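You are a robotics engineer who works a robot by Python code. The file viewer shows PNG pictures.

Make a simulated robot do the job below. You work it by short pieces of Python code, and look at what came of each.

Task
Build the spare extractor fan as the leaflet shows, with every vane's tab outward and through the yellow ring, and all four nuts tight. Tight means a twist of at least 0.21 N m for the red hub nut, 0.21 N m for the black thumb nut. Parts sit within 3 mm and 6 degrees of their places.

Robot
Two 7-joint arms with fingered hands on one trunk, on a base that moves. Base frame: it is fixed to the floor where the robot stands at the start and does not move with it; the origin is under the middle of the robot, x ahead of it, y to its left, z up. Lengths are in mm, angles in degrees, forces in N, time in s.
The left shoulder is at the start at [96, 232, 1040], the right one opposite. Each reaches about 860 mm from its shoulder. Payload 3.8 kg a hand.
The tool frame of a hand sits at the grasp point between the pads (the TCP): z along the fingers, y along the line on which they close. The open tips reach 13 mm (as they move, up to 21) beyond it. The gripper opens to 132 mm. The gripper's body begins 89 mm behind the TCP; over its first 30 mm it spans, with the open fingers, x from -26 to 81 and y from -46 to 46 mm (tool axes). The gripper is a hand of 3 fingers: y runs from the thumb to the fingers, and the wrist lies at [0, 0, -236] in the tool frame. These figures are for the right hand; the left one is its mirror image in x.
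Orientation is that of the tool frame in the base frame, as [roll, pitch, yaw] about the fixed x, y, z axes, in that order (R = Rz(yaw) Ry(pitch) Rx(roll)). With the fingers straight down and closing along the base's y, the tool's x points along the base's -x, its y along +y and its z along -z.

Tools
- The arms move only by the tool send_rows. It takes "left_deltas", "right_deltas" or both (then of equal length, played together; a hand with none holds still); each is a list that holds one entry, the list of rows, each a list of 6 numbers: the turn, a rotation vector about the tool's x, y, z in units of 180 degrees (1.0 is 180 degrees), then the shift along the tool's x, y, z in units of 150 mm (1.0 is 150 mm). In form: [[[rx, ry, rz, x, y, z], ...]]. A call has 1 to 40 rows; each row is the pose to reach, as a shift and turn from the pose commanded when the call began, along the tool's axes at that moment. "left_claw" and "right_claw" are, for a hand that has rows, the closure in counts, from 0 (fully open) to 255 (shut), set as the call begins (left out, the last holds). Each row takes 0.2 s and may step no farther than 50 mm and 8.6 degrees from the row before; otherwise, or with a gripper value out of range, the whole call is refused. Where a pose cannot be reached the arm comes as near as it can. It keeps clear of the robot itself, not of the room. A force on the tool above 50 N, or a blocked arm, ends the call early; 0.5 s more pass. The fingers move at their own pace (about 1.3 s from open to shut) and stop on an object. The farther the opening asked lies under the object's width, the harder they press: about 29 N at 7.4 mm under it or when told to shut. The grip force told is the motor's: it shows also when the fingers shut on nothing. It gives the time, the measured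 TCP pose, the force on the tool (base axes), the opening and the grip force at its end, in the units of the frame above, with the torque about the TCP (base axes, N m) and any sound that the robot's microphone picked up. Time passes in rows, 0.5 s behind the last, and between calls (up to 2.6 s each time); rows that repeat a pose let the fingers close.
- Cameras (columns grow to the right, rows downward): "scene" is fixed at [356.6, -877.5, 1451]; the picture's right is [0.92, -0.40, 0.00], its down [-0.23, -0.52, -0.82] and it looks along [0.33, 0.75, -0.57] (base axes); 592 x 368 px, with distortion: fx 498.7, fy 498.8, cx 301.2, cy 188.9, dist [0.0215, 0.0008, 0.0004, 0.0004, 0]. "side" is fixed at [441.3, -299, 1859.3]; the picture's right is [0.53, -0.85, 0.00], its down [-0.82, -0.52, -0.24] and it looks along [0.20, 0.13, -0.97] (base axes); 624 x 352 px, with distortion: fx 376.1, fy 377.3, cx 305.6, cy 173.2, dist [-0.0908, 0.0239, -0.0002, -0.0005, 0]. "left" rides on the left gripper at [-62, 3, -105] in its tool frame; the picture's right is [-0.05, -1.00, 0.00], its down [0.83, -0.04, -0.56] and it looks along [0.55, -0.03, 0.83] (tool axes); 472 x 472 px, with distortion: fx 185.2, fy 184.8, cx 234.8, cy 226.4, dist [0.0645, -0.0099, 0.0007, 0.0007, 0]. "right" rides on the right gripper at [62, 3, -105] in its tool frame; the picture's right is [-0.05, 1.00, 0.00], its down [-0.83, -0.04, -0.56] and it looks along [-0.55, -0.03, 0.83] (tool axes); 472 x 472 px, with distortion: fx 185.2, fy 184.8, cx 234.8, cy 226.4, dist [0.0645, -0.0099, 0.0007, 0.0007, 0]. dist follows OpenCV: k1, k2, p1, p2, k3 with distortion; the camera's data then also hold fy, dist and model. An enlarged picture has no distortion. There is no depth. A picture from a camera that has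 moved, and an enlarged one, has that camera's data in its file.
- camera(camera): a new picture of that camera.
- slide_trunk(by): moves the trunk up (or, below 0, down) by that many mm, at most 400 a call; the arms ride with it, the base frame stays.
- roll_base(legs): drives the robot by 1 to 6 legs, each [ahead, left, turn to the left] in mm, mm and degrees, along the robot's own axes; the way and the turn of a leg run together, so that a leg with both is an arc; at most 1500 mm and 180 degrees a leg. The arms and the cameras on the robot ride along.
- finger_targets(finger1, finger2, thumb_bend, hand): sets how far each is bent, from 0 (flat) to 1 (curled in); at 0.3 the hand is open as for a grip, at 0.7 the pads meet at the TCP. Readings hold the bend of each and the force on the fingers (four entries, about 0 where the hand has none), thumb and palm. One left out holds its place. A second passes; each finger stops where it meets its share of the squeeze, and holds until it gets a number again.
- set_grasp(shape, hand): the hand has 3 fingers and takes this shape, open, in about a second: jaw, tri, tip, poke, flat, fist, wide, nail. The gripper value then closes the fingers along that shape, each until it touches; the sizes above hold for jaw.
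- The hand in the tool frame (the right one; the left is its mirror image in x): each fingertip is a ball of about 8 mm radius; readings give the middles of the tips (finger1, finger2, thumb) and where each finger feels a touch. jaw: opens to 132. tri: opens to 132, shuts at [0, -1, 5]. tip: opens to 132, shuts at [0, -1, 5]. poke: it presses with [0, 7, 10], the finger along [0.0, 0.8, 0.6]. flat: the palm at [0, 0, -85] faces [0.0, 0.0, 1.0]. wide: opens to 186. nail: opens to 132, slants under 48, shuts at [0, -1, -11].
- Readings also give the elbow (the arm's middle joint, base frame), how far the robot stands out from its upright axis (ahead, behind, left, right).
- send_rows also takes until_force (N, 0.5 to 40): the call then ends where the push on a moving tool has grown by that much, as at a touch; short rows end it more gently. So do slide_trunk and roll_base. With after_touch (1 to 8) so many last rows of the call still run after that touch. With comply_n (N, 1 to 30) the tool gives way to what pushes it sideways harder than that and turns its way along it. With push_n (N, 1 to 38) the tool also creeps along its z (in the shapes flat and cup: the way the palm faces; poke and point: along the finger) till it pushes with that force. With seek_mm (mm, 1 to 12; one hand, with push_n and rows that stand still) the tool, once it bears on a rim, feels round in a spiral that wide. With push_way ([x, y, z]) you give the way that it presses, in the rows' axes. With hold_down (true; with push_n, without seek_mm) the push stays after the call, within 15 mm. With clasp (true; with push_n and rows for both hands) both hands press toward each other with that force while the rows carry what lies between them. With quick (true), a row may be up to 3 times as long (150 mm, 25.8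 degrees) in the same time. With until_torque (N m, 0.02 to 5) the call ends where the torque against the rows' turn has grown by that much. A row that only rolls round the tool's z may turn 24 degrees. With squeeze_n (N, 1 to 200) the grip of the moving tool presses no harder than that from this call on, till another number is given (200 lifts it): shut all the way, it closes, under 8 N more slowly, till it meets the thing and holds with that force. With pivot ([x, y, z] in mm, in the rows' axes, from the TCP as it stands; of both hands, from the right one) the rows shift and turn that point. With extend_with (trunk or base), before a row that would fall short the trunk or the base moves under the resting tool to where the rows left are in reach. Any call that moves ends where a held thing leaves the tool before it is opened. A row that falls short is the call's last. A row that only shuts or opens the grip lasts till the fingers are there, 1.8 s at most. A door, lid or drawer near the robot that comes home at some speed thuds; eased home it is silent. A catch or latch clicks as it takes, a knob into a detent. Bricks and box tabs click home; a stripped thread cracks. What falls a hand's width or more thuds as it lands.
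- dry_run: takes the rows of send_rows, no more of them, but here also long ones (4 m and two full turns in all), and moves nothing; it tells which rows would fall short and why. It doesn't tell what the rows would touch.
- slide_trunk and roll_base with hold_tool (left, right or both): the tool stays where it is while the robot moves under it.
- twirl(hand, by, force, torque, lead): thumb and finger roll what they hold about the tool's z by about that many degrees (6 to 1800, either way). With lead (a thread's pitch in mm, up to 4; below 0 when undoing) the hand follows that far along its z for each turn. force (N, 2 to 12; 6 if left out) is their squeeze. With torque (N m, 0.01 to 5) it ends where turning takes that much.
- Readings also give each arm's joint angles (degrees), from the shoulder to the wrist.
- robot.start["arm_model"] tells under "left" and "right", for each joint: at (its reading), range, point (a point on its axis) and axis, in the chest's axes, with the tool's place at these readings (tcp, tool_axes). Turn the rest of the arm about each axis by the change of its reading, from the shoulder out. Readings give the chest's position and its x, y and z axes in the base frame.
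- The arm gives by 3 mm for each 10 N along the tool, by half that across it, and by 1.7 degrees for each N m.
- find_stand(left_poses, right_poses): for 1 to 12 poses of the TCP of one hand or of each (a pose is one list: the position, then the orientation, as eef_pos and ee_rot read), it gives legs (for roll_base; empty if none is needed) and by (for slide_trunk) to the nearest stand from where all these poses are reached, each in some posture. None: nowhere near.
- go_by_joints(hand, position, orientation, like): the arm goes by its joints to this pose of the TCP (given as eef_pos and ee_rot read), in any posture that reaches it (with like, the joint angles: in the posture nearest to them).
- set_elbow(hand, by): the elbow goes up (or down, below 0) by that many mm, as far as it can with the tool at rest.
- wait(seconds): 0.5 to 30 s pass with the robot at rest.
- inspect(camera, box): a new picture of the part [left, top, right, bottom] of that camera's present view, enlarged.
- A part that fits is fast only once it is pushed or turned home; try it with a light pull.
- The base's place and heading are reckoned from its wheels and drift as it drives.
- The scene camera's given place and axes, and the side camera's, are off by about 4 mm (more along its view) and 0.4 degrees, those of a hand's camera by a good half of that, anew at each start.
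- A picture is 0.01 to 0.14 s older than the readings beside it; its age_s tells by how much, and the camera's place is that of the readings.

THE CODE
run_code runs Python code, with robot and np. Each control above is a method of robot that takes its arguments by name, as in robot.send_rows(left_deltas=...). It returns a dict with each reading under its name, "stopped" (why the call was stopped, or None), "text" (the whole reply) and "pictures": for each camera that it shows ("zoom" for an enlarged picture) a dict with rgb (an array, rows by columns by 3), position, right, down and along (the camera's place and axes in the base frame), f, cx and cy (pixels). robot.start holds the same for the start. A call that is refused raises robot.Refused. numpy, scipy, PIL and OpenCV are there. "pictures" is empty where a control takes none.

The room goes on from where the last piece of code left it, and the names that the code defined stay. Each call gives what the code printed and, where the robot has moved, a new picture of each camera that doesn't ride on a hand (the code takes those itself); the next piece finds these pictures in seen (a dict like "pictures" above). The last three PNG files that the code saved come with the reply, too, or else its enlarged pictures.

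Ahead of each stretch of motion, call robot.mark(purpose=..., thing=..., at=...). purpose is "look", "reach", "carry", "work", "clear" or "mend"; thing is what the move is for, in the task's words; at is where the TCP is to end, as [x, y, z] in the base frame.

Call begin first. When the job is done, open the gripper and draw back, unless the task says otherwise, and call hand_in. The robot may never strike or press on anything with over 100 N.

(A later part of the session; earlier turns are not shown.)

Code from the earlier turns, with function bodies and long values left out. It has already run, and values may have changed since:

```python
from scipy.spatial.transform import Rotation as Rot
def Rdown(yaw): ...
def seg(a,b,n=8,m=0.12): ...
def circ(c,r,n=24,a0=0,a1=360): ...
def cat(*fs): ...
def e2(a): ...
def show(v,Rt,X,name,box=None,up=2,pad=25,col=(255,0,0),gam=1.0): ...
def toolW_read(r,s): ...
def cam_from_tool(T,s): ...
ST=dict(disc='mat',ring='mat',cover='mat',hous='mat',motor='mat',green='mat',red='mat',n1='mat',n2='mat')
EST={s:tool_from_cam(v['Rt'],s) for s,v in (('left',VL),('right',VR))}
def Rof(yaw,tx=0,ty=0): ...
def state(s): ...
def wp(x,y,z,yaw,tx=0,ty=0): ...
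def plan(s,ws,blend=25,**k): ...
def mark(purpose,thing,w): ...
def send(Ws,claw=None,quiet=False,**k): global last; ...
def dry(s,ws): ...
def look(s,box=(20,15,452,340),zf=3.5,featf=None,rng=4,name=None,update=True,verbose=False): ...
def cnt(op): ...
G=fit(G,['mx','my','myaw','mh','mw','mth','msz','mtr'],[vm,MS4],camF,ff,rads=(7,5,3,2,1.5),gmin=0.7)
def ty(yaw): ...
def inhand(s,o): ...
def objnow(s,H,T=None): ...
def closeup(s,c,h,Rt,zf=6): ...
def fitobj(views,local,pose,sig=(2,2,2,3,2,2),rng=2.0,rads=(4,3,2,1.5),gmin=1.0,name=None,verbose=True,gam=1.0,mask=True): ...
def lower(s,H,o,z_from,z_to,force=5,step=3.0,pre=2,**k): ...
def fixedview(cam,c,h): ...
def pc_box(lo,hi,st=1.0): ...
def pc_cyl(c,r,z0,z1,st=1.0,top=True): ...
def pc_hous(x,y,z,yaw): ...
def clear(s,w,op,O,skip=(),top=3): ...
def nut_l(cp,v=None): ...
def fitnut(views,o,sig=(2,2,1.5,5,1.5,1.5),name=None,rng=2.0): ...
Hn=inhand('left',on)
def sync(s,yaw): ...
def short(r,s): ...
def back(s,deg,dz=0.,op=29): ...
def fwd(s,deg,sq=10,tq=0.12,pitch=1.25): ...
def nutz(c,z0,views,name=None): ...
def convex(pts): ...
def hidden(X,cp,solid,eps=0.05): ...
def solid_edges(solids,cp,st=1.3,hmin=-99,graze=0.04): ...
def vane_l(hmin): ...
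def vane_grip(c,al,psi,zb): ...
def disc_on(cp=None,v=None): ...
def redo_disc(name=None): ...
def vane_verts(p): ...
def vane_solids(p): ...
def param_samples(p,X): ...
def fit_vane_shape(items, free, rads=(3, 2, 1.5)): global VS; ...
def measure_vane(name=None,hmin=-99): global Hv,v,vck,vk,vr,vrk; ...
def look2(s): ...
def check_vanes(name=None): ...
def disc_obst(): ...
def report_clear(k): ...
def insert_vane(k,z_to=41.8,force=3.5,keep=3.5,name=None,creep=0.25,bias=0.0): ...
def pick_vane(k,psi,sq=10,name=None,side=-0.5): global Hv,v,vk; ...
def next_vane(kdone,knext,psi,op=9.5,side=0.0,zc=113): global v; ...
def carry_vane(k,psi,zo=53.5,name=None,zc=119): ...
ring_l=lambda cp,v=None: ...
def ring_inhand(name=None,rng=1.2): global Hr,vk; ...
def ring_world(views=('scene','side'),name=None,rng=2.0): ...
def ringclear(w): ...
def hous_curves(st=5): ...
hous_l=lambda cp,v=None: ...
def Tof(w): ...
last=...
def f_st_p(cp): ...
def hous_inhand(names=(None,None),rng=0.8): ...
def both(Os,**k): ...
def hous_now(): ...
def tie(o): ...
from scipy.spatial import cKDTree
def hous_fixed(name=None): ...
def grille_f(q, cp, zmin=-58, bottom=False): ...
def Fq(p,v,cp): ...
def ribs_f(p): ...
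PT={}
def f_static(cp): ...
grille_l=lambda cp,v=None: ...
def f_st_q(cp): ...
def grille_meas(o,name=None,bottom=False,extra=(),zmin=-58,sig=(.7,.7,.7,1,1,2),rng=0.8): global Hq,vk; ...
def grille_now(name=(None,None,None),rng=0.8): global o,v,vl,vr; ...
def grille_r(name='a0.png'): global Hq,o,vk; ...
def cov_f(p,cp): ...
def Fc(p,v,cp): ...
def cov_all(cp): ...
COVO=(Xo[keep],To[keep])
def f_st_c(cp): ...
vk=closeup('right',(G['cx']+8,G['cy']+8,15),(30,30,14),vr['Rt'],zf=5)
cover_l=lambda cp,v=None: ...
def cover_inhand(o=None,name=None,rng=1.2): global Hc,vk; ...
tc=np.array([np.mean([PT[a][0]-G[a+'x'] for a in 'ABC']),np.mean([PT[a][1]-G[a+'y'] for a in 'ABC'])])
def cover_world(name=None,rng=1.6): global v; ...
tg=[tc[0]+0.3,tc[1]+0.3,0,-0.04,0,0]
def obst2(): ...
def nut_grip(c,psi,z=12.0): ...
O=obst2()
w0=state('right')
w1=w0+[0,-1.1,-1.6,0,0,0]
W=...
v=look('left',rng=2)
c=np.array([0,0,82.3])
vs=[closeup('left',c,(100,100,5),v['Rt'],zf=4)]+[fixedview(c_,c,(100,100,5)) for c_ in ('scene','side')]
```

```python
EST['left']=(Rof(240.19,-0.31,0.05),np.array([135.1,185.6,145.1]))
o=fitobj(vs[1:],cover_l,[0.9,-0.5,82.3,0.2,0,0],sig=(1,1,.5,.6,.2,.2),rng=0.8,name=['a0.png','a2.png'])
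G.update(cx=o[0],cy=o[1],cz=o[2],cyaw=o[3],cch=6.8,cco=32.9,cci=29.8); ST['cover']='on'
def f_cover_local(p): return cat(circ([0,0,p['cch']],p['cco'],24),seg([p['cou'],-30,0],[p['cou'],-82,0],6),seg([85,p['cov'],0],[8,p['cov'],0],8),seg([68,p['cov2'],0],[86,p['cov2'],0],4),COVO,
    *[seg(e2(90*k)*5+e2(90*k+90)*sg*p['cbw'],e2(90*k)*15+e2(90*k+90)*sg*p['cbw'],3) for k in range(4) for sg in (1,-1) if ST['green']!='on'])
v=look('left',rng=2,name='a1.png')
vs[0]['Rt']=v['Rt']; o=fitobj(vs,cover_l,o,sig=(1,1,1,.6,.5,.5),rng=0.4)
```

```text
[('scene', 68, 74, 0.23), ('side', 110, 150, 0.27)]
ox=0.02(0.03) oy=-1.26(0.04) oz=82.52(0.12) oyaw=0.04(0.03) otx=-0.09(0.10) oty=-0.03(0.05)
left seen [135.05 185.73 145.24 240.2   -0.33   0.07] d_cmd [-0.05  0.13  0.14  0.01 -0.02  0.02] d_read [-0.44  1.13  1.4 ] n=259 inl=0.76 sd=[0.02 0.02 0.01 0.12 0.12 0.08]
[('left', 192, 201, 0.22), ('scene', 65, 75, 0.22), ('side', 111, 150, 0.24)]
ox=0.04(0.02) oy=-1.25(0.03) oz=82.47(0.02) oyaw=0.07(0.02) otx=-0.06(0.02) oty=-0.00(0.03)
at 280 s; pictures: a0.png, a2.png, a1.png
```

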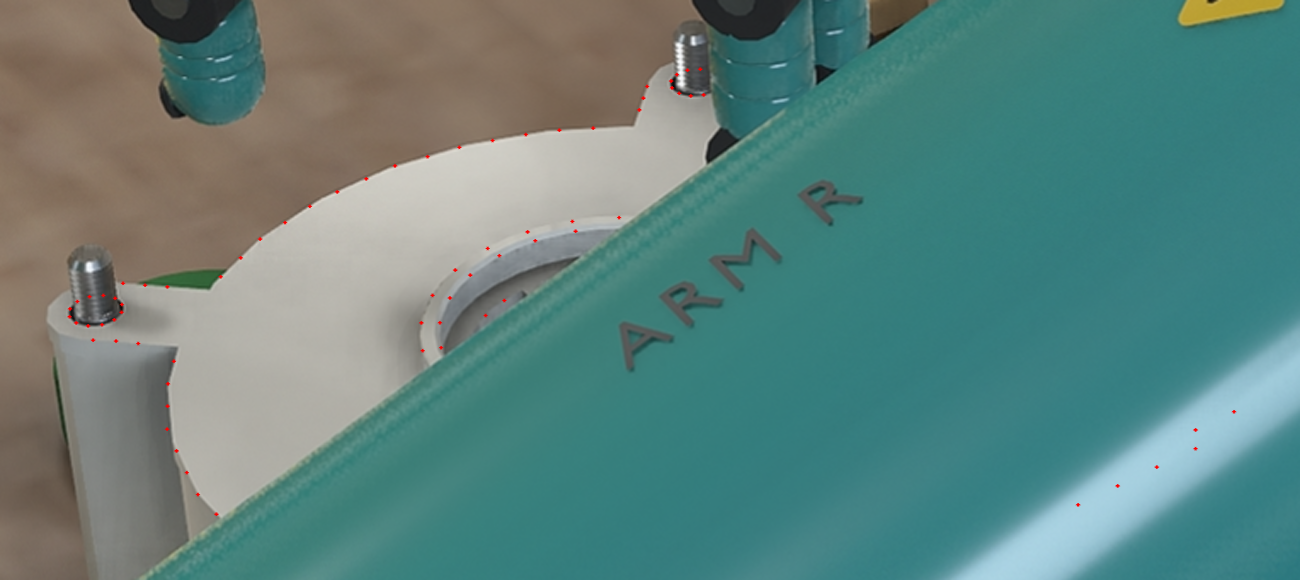

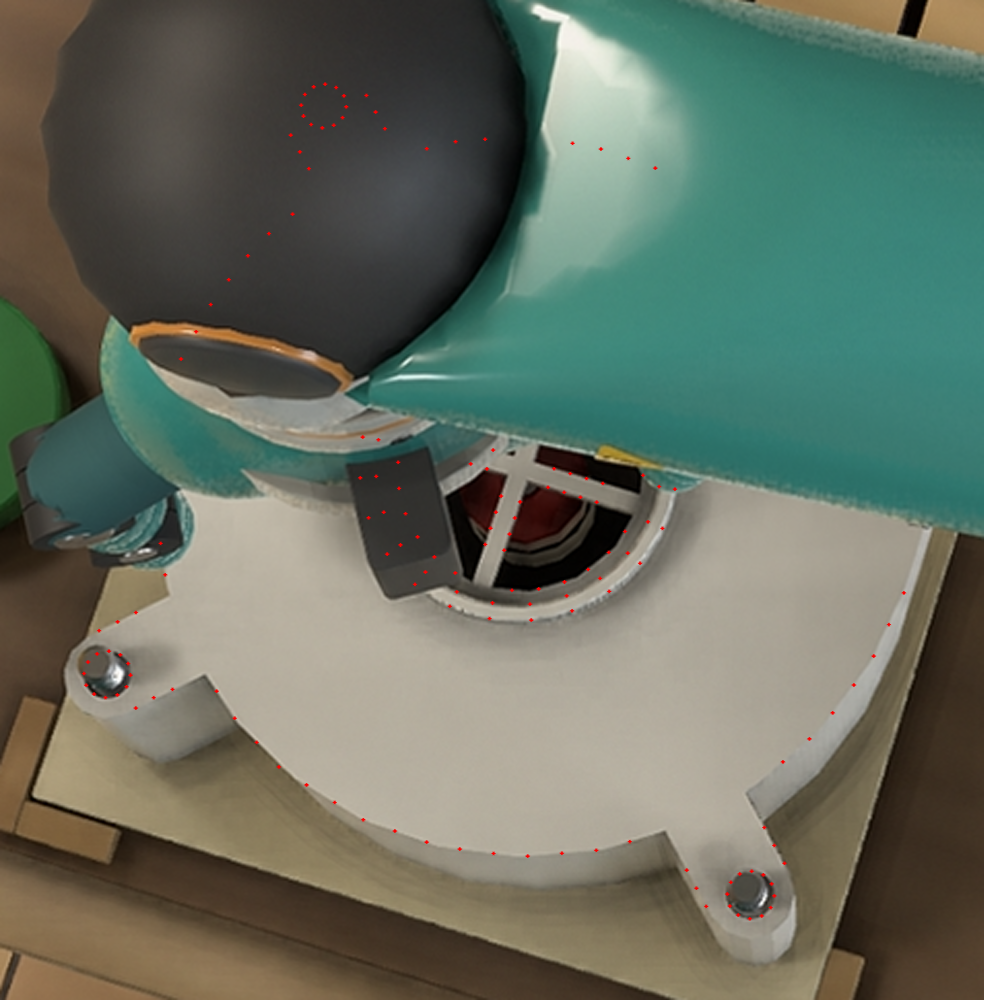

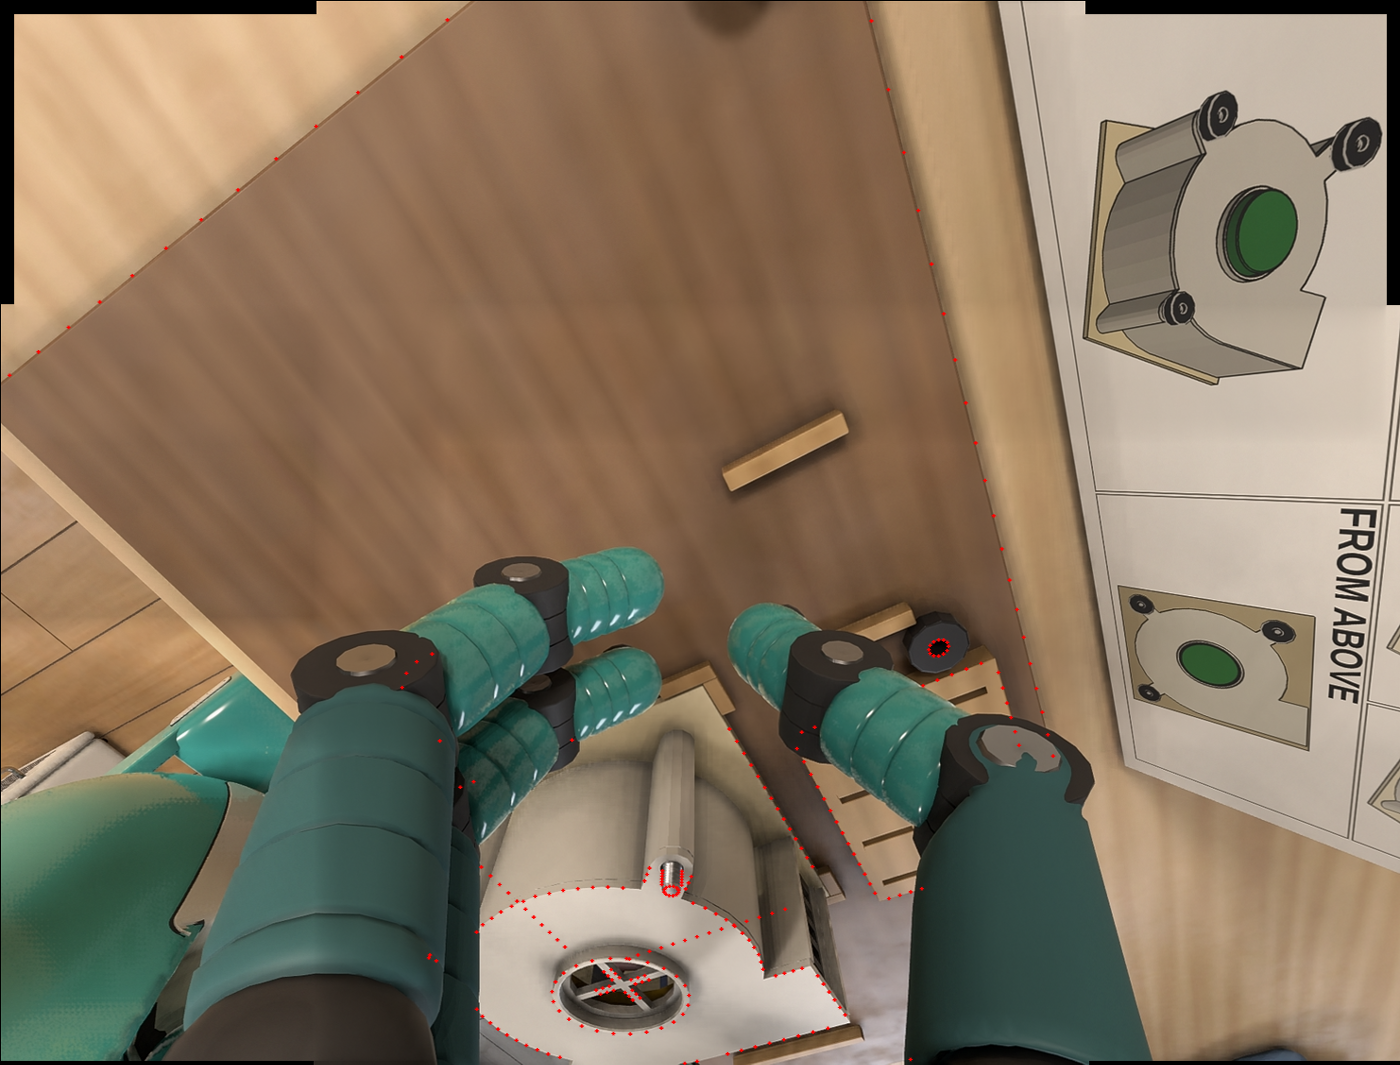

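```python
G.update(cx=o[0],cy=o[1],cz=o[2],cyaw=o[3])
def nut_hover(s,n,psi,via=(),op=34,zc=124,v0=12,blend=60,name=None):
    global vN,oN
    g=nut_grip((G[n+'x'],G[n+'y']),psi); mark('reach','black thumb nut',g)
    W=plan(s,list(via)+[np.r_[g[:2],zc,g[3:]],np.r_[g[:2],33,g[3:]]],blend=blend,v0=v0,v1=3,acc=9)
    O=obst2(); print(len(W),'path',min(clear(s,w,op+10,O,top=1,skip=(n,))+[(99,)] for w in W))
    return W
def nut_look(s,n,name=None):
    global vN,oN,vk
    st=ST[n]; ST[n]='hand'; vN=look(s,rng=4); ST[n]=st
    c=(G[n+'x'],G[n+'y'],5); vk=closeup(s,c,(20,20,10),vN['Rt'])
    oN=fitnut([vk],[c[0],c[1],9.5,0,0,0],sig=(2,2,.1,5,.1,.1),name=[name],rng=3); return oN
W=nut_hover('right','n1',485,blend=50)
send({'right':W},claw={'right':cnt(34)})
oN=nut_look('right','n1','a0.png')
```

```text
17 path [(16.9, 'green', 'fb_tip'), (99,)]
[283.6] right read [-78.85 163.52  33.75] yaw 124.9 F [0.34 0.12 0.  ] T [0.01 0.02 0.  ] open 34.3 grip 0.0 ff [0.0, 0.0, 0.0, 0.1, 0.0, 0.0] q [133.2, 14.1, -70.7, 94.2, -79.8, 92.8, -104.9] tips [[11.6, 25.7, 4.9], [-12.5, 24.4, 4.7], [0.2, -25.7, 4.0]] trunk 161.0 stopped None
   >> right joints allow a turn about the tool's z of: [300.0, -60.0]
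right seen [-78.07 163.06  33.93 485.     0.67   0.33] d_cmd [ 0.06 -0.32  0.93  0.    0.67  0.33] d_read [ 0.78 -0.47  0.19] n=48 inl=0.75 sd=[0.09 0.06 0.05 0.19 0.31 0.34]
[('right', 62, 64, 0.67)]
ox=-76.64(0.03) oy=163.76(0.04) oz=9.43(0.08) oyaw=19.10(0.58) otx=0.02(0.09) oty=0.01(0.10)
at 284 s; pictures: scene, side, a0.png
```

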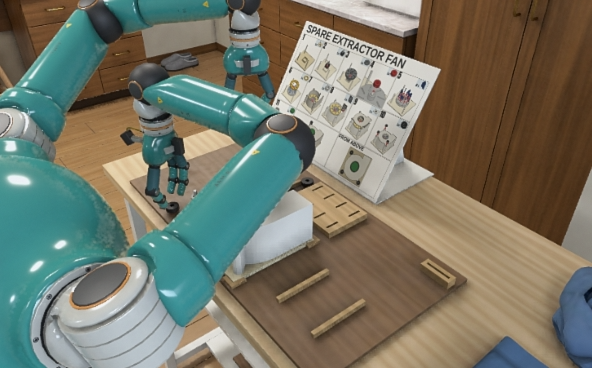

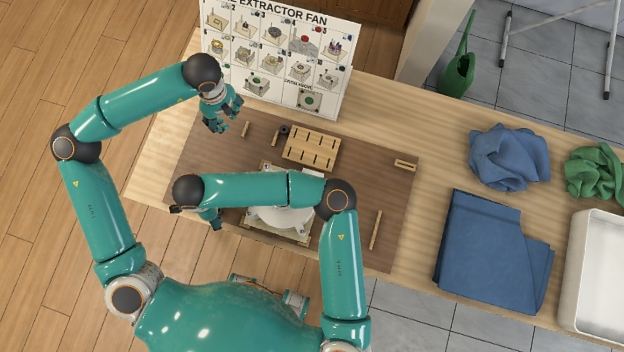

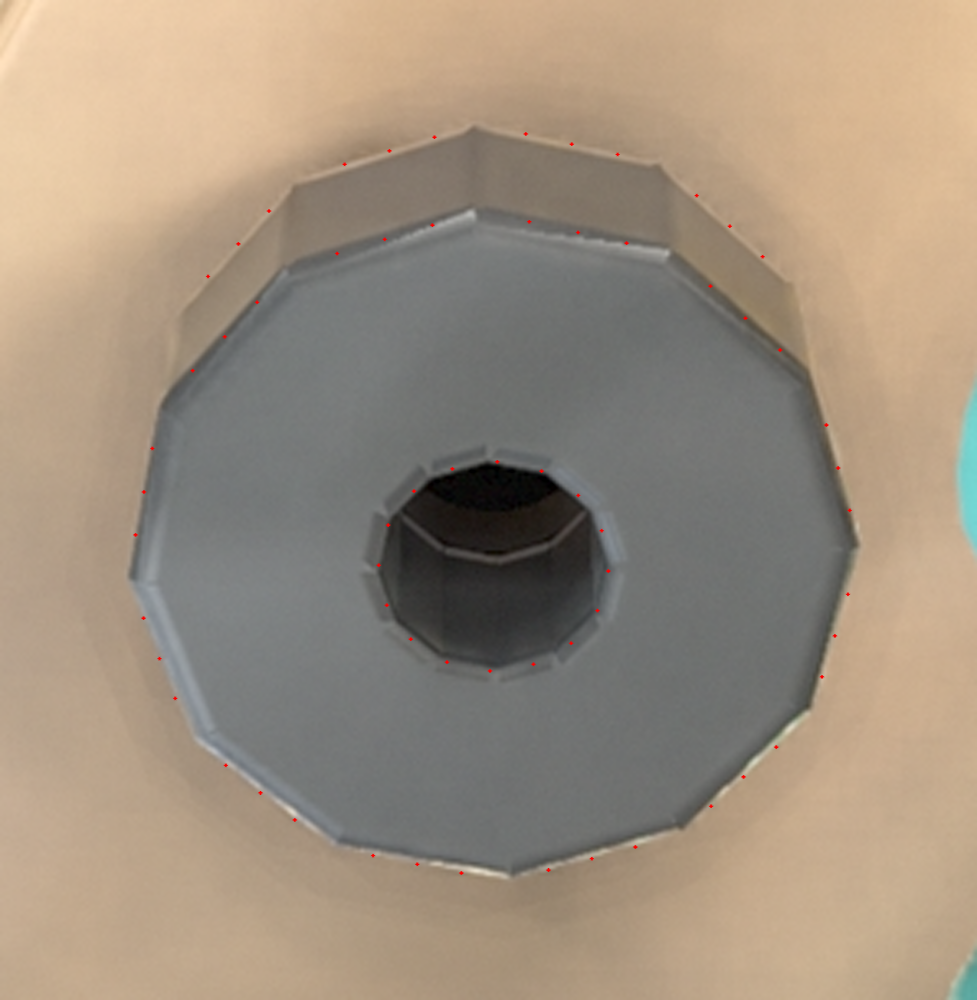

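```python
def nut_grab(s,n,psi0,align=True,z=12.0,name=None,op=None):
    global Hn,vk
    Hn=inhand(s,oN); w=state(s); EST[s]=(Rof(w[3],0,0),w[:3].copy()); o=objnow(s,Hn); 
    psi=psi0+((o[3]+90-psi0+15)%30-15) if align else psi0
    g=nut_grip(o[:2],psi,z+o[2]-9.5); w=state(s); print('grip',g,clear(s,g,op or 34,obst2(),skip=(n,),top=2))
    send({s:np.array([np.r_[(w+(g-w)*min(1,1.5*x))[:2],(w+(g-w)*x)[2],(w+(g-w)*min(1,1.3*x))[3:]] for x in (.15,.45,.75,.93,1)])},quiet=True,**({'claw':{s:cnt(op)}} if op else {}))
    send({s:np.array([state(s)]*2)},claw={s:255},squeeze_n=12); ST[n]='hand'
    return nut_inhand(s,np.r_[o[:4],0,0],name)
def nut_inhand(s,o=None,name=None,extra=(),sig=(1.5,1.5,.7,5,.1,.1)):
    global Hn,vk
    Rt=cam_from_tool(EST[s],s); o=objnow(s,Hn) if o is None else o; vk=closeup(s,o[:3]-[0,0,4],(20,20,10),Rt)
    o=fitnut([vk]+list(extra),o,sig=sig,name=[name]+[None]*len(extra),rng=1.5); Hn=inhand(s,o); print('nut in hand',Hn[1]); return o
o=nut_grab('right','n1',490,name='a0.png')
```

```text
grip [-77.68 162.11  11.93 499.1    0.     0.  ] [(14.7, 'green', 'fb_tip'), (33.2, 'blocks', 'th_dip')]
[286.5] right read [-76.78 161.53  11.45] yaw 139.1 F [-0.61 -0.36 -0.1 ] T [-0.04  0.01  0.02] open 20.6 grip 11.9 ff [4.9, 5.0, 0.1, 0.0, 9.6, 0.0] q [130.6, 13.4, -71.9, 94.9, -82.4, 92.1, -118.7] tips [[12.6, 17.0, 4.9], [-11.1, 16.9, 5.4], [-0.4, -19.7, 2.5]] trunk 161.0 stopped None
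   >> right joints allow a turn about the tool's z of: [310.0, -50.0]
[('right', 48, 48, 0.39)]
ox=-76.61(0.04) oy=162.39(0.04) oz=8.32(0.11) oyaw=20.33(0.57) otx=0.03(0.09) oty=0.10(0.09)
nut in hand [-0.63  0.92  3.62]
at 287 s; pictures: scene, side, a0.png
```

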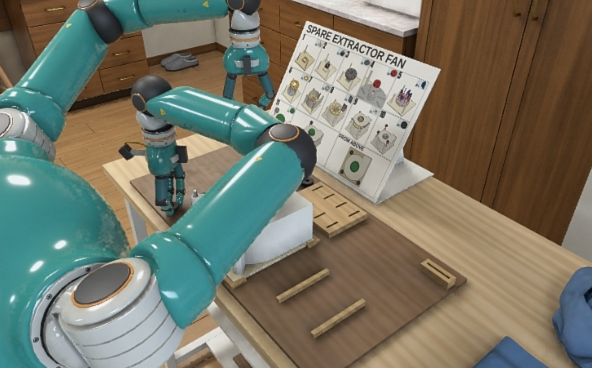

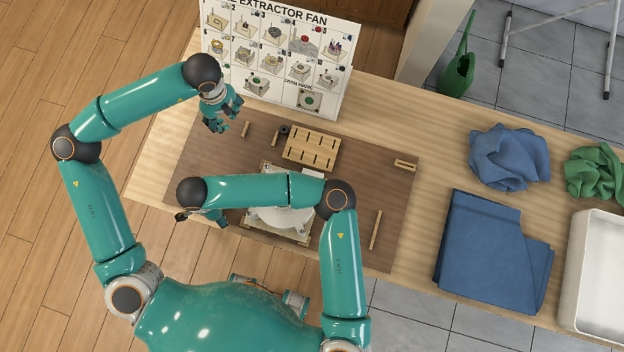

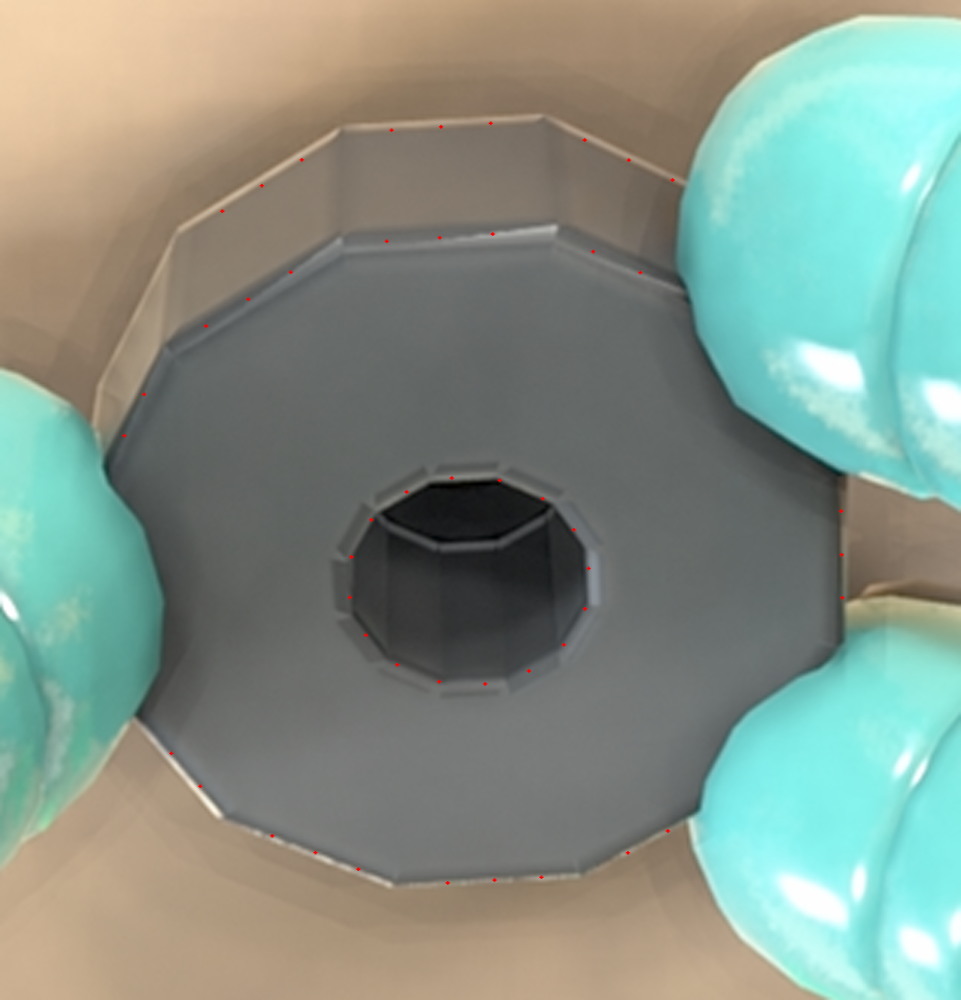

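```python
c=(G['n1x'],G['n1y'],12); vc=fixedview('scene',c,(32,32,18)); show(vc,vc['Rt'],None,'a1.png',box=[0,0,3000,3000],up=None,gam=0.7)
vl=closeup('left',c,(32,32,18),v['Rt']); show(vl,vl['Rt'],None,'a2.png',box=[0,0,3000,3000],up=None,gam=0.7)
ST['n1']='mat'; vr=look('right',rng=3,update=False); ST['n1']='hand'
o2=fitobj([vk],nut_l,o,sig=(1.5,1.5,3,5,.1,.1),rng=0,rads=(3,2,1.5),gmin=0.7); print(inhand('right',o2)[1])
```

```text
right seen [-77.49 164.08  13.1  498.45   0.25   1.12] d_cmd [ 0.19  1.98  1.17 -0.65  0.25  1.12] d_read [-0.71  2.55  1.66] n=52 inl=0.60 sd=[0.17 0.08 0.1  0.18 0.16 0.55]
[('right', 48, 48, 0.35)]
ox=-76.60(0.04) oy=162.38(0.04) oz=8.28(0.11) oyaw=20.32(0.57) otx=0.05(0.09) oty=0.19(0.09)
[-0.64  0.91  3.65]
at 287 s; pictures: a1.png, a2.png
```

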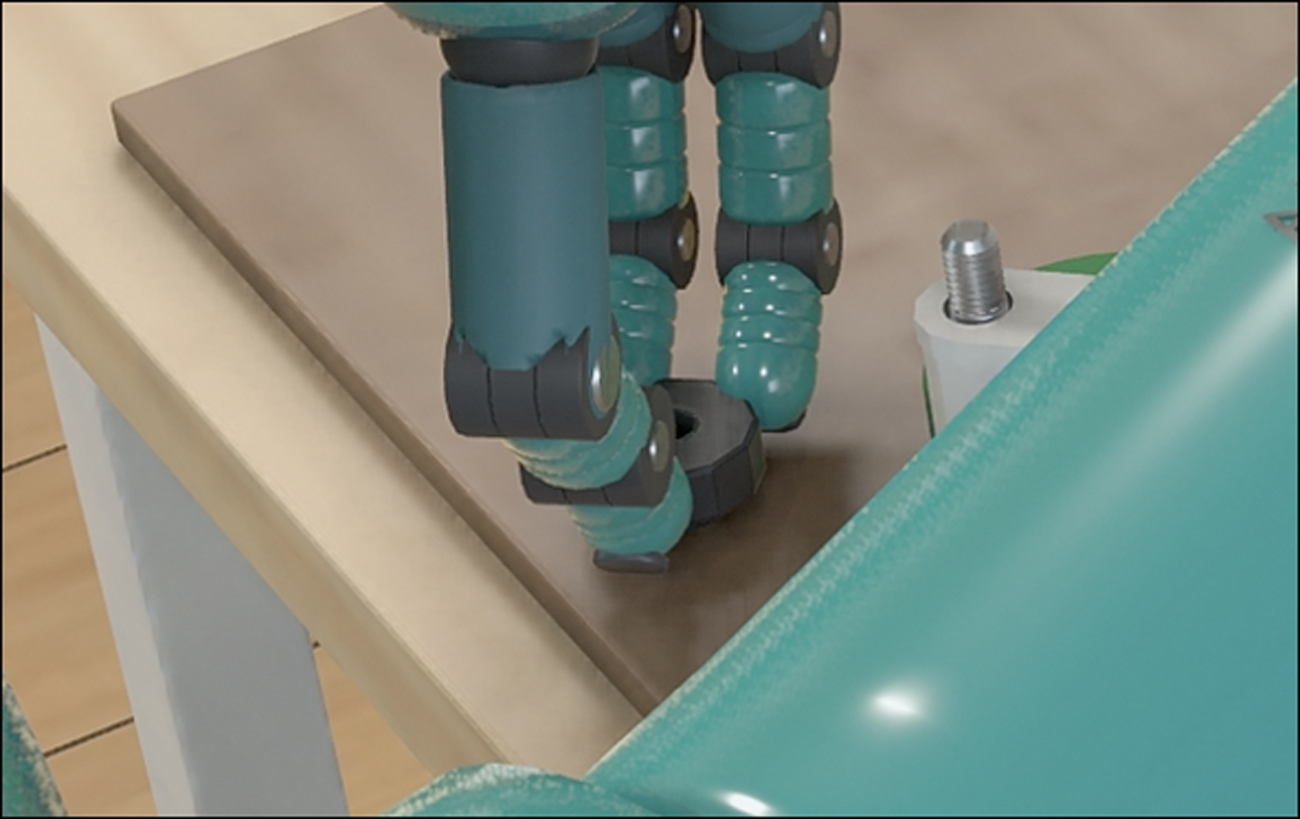

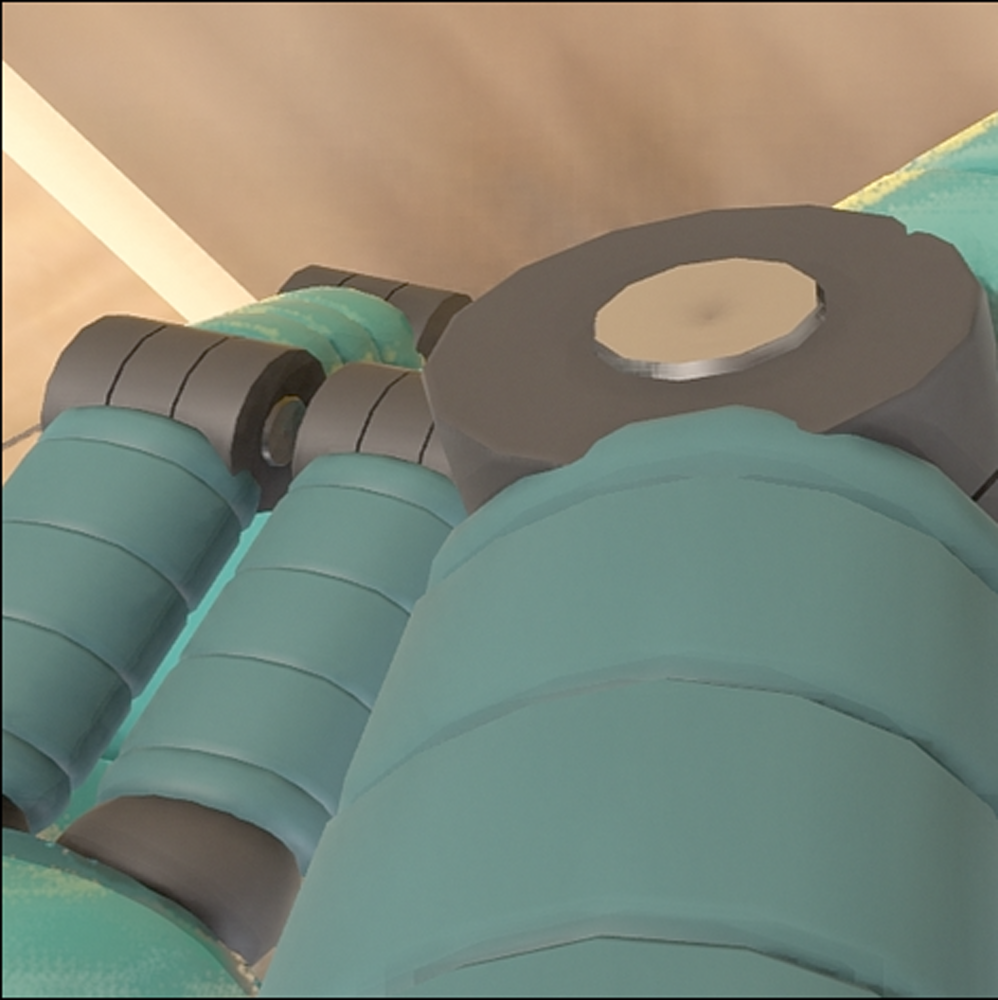

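```python
R_,t_=EST['right']; EST['right']=(R_,t_+[0,0.6,1.15])
w=state('right'); w1=w-[0,0,2.8,0,0,0]
send({'right':np.array([w,w1])},claw={'right':cnt(26)},quiet=True)
send({'right':np.array([w1,w1])},claw={'right':255},squeeze_n=12)
o=objnow('right',Hn); o[2]=9.5; o[4:]=0
o=nut_inhand('right',o,'a0.png')
def nut_carry(s,a,psi,zc=128,zh=113.0,via=()):
    w0=state(s); c=PT[a][:3]; wt=wp(c[0],c[1],0,psi); wt[:3]=np.r_[c[:2],zh]-Rdown(psi)@Hn[1]
    mark('carry','black thumb nut',wt-[0,0,11,0,0,0])
    W=plan(s,[w0+[0,0,14,0,0,0],np.r_[w0[:2],zc,w0[3],0,0]]+list(via)+[np.r_[wt[:2],zc,wt[3:]],wt],blend=[1,55]+[40]*len(via)+[12],v0=4,v1=3,acc=9)
    O=obst2(); kd=cKDTree(np.concatenate([O[k] for k in O if k!='rack'])); print(len(W),'hand',min(clear(s,w,20,O,top=1)+[(99,)] for w in W[2:]),'nut',[round(float(kd.query(w[:3]-[0,0,10])[0])) for w in W])
    return W
W=nut_carry('right','C',520)
```

```text
[288.8] right read [-76.87 162.38   9.15] yaw 139.0 F [-0.13 -0.9  -0.5 ] T [-0.01  0.01 -0.02] open 20.1 grip 12.2 ff [5.1, 5.3, 0.0, 0.1, 10.1, 0.0] q [130.4, 13.4, -72.1, 95.0, -82.6, 91.9, -118.6] tips [[11.7, 17.1, 4.9], [-12.7, 17.4, 4.5], [0.1, -17.6, 3.9]] trunk 161.0 stopped None
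   >> right joints allow a turn about the tool's z of: [310.0, -50.0]
[('right', 47, 47, 0.43)]
ox=-76.79(0.05) oy=163.80(0.05) oz=10.15(0.11) oyaw=21.41(0.58) otx=0.03(0.09) oty=0.06(0.09)
nut in hand [0.04 1.41 0.13]
14 hand [(13.4, 'postC', 'fa_tip'), (99,)] nut [39, 42, 54, 78, 76, 48, 25, 33, 36, 36, 31, 23, 15, 9]
at 289 s; pictures: scene, side, a0.png
```

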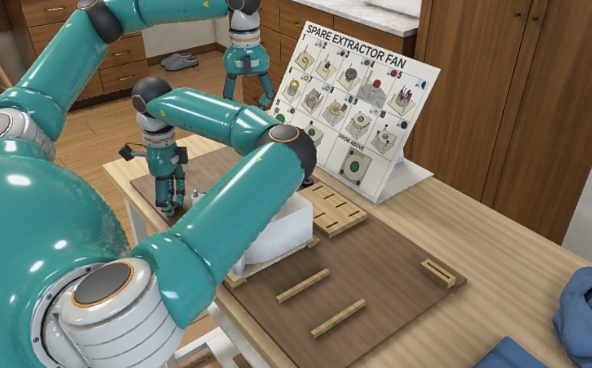

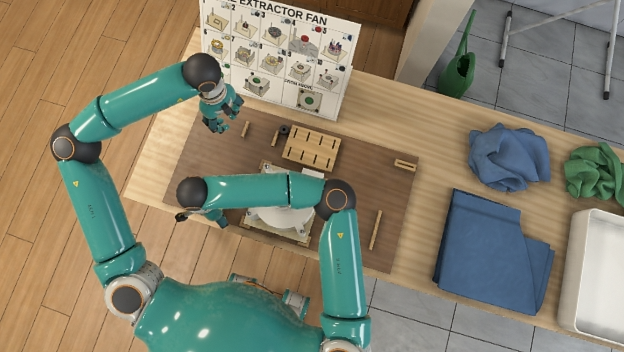

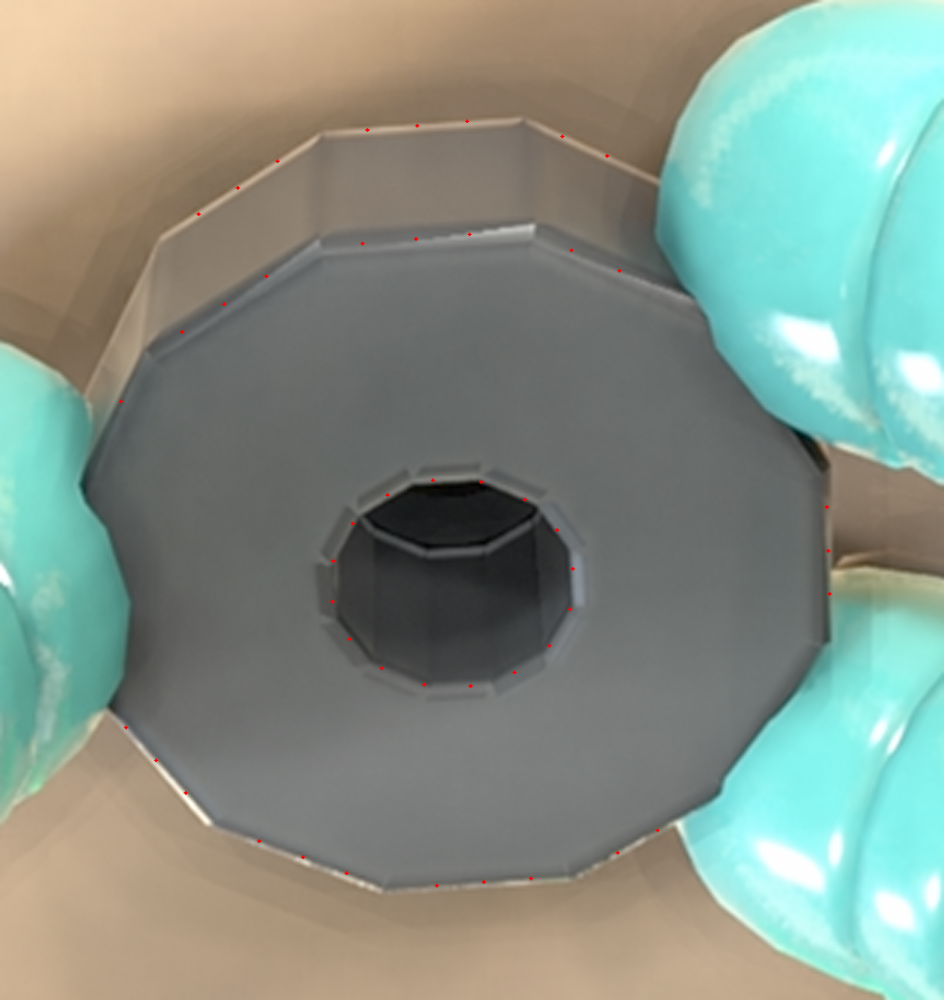

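```python
send({'right':W})
def nut_over(s,a,name=('a0.png',None,None),views=('scene','side'),other=True):
    global vN,Hn,vk,vo
    st=ST.get('post'+a,'free'); ST['post'+a]='busy'; vN=look(s,rng=4); ST['post'+a]=st
    o=objnow(s,Hn); o[4:]=0; c=o[:3]-[0,0,6]; vk=closeup(s,c,(20,20,14),vN['Rt']); vs=[vk]+[fixedview(c_,c,(22,22,20)) for c_ in views]
    if other:
        s2='left' if s=='right' else 'right'; vo=look(s2,rng=2); vs.append(closeup(s2,c,(22,22,20),vo['Rt']))
    o=fitnut(vs,o,sig=(1,1,.7,5,.1,.1),name=list(name)+[None]*3,rng=1.0); Hn=inhand(s,o); print('nut in hand',Hn[1],'off post',o[:2]-PT[a][:2]); nut_over.vs=vs; return o
o=nut_over('right','C')
for v_,n in zip(nut_over.vs[1:],('a1.png',None,'a2.png')):
    if n: show(v_,v_['Rt'],np.r_[circ(PT['C'][:3],3,16)[0],circ(o[:3],4.37,16)[0],circ(o[:3]-[0,0,9.8],14,24)[0]],n,up=None,gam=0.7,pad=50)
```

```text
[292.0] right read [-69.78 -74.55 112.05] yaw 160.0 F [ 1.26 -0.33 -0.3 ] T [0.02 0.   0.01] open 19.6 grip 11.8 ff [5.3, 5.4, 0.0, 0.1, 10.4, 0.1] q [126.3, 55.1, -54.2, 128.2, -63.3, 102.4, -142.9] tips [[11.7, 17.1, 4.9], [-12.7, 17.4, 4.5], [0.1, -17.6, 3.9]] trunk 161.0 stopped None
   >> right joints allow a turn about the tool's z of: [330.0, -30.0]
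right seen [-69.54 -74.07 111.85 520.01  -0.16   0.5 ] d_cmd [ 0.39 -0.37 -1.28  0.01 -0.16  0.5 ] d_read [ 0.24  0.48 -0.2 ] n=210 inl=0.53 sd=[0.01 0.02 0.02 0.05 0.09 0.05]
left seen [135.02 185.76 145.16 240.2   -0.34   0.09] d_cmd [-0.03  0.03 -0.08  0.   -0.01  0.02] d_read [-0.37  1.14  1.32] n=260 inl=0.78 sd=[0.02 0.02 0.01 0.12 0.12 0.08]
[('right', 45, 47, 0.7), ('scene', 34, 48, 0.72), ('side', 26, 64, 0.58), ('left', 9, 10, 0.43)]
ox=-69.14(0.03) oy=-72.54(0.02) oz=112.09(0.04) oyaw=12.98(0.58) otx=0.06(0.09) oty=0.03(0.09)
nut in hand [ 0.14  1.58 -0.24] off post [ 0.35 -0.18]
at 292 s; pictures: scene, side, a0.png, a1.png, a2.png
```

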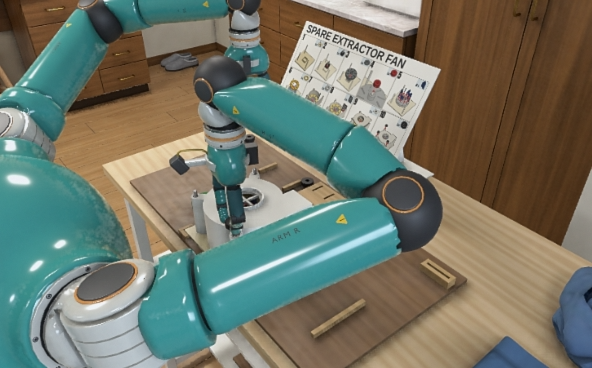

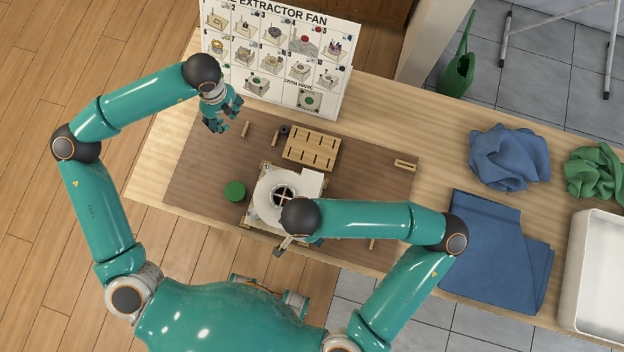

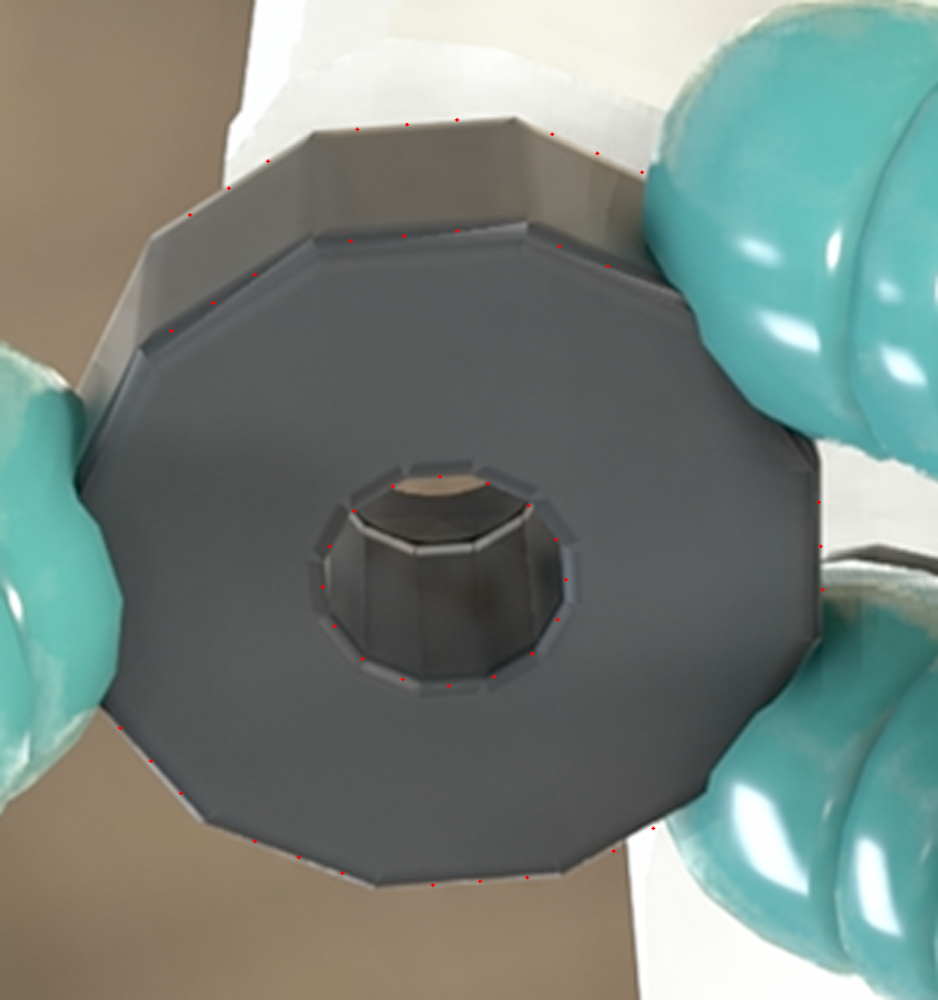

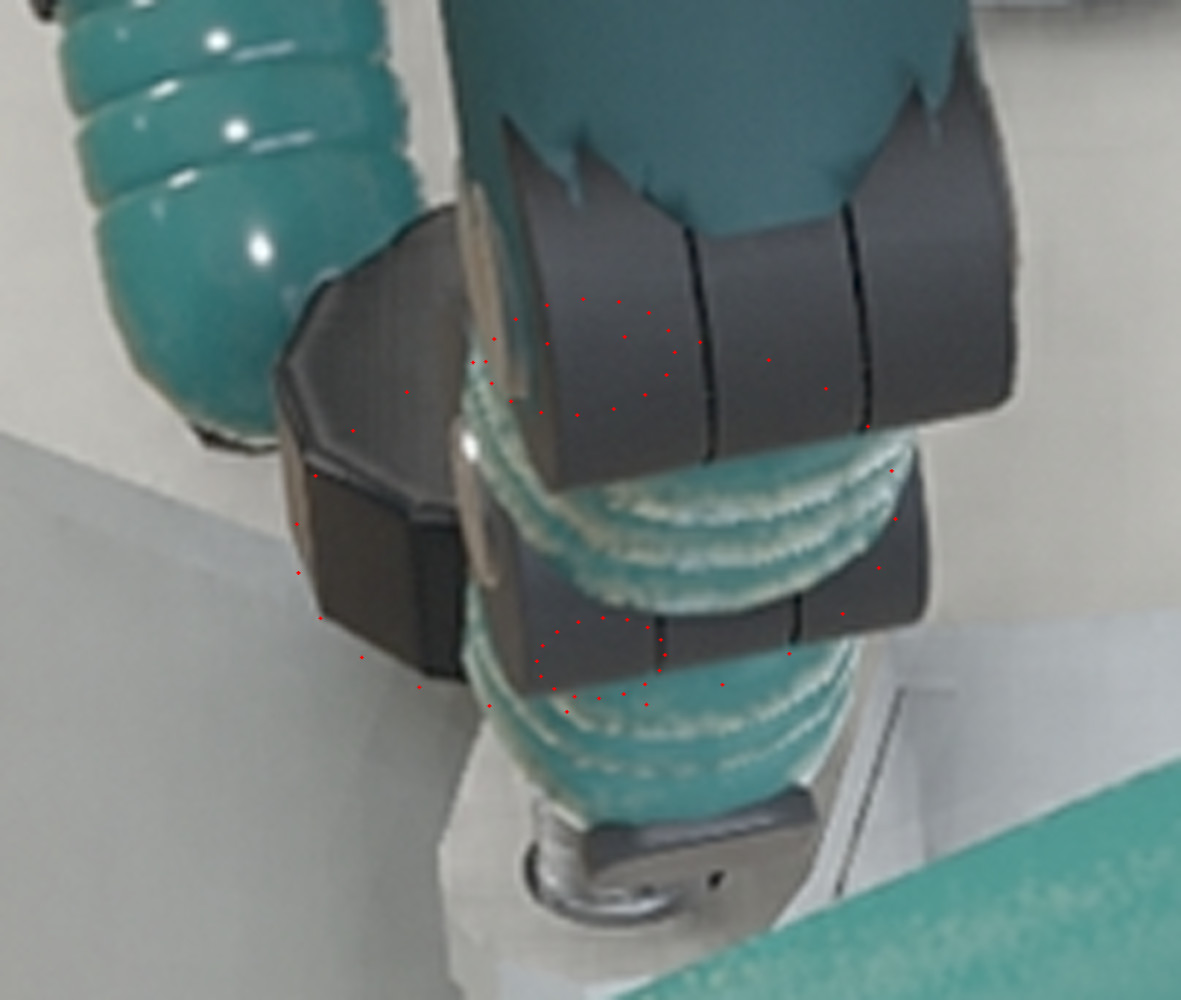

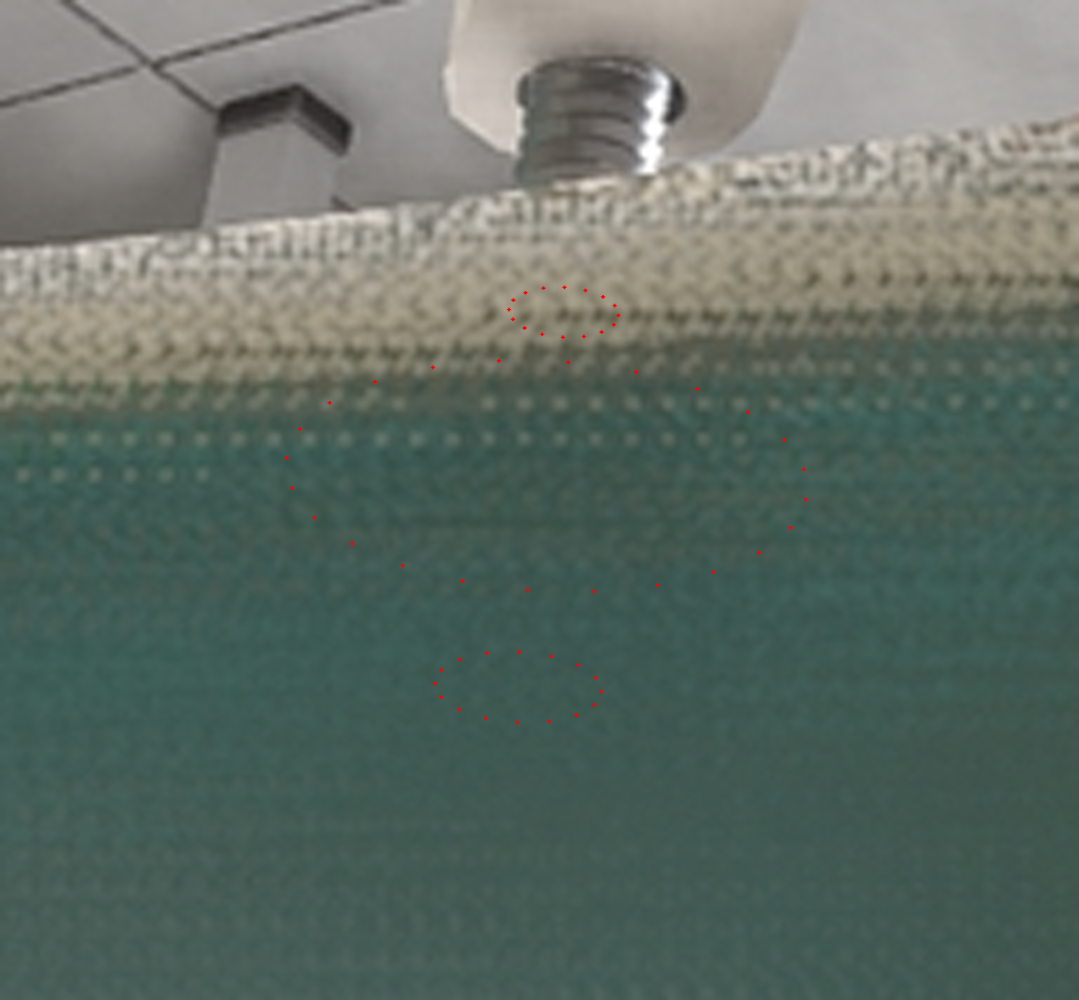

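```python
def nut_on(s,a,z_to=99.5,k=0.8):
    w=state(s); o=objnow(s,Hn); d=(PT[a][:2]-o[:2])*k; off=Rdown(w[3])@Hn[1]
    zs=np.r_[o[2]-1.5,np.arange(o[2]-3.2,z_to-0.1,-1.6)]
    W=np.array([np.r_[np.r_[o[:2]+d*min(1,(i+1)/2),z]-off,w[3],w[4:]*max(0.3,1-(i+1)/2*0.7)] for i,z in enumerate(zs)])
    send({s:W},until_force=3); ST['post'+a]='busy'
    return nut_state(s,a)
def nut_state(s,a,name='a0.png',z0=None):
    global vN,Hn,vk
    vN=look(s,rng=3); o=objnow(s,Hn); o[4:]=0
    if z0 is not None: o[:3]=np.r_[PT[a][:2],z0]
    vk=closeup(s,o[:3]-[0,0,6],(20,20,14),vN['Rt'])
    o=fitnut([vk],o,sig=(.8,.8,1.0,10,.1,.1),name=[name],rng=1.0); Hn=inhand(s,o); print('nut in hand',Hn[1],'off post',o[:2]-PT[a][:2]); return o
print(Rot.from_matrix(toolW_read(last,'right')[0]@Rdown(520).T).as_rotvec(degrees=True))
o=nut_on('right','C')
```

```text
[-0.15  0.48  0.02]
[293.6] right read [-69.14 -73.27 101.15] yaw 159.9 F [-1.32 -1.1   1.7 ] T [ 0.02 -0.01  0.  ] open 19.6 grip 12.4 ff [5.6, 5.5, 0.1, 0.1, 11.4, 0.1] q [125.0, 55.2, -54.6, 129.5, -65.0, 101.5, -142.6] tips [[11.7, 17.1, 4.9], [-12.7, 17.4, 4.5], [0.1, -17.6, 3.9]] trunk 161.0 stopped None
   >> right joints allow a turn about the tool's z of: [330.0, -30.0]
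right seen [-69.52 -73.9  101.68 519.96   0.2    0.15] d_cmd [ 0.3   0.03  1.04 -0.05  0.25 -0.  ] d_read [-0.39 -0.63  0.54] n=189 inl=0.49 sd=[0.02 0.02 0.02 0.05 0.1  0.06]
[('right', 45, 46, 0.26)]
ox=-68.89(0.06) oy=-72.79(0.03) oz=101.32(0.11) oyaw=12.92(0.53) otx=0.02(0.09) oty=0.05(0.09)
nut in hand [-0.22  1.26  0.37] off post [ 0.59 -0.43]
at 294 s; pictures: scene, side, a0.png
```

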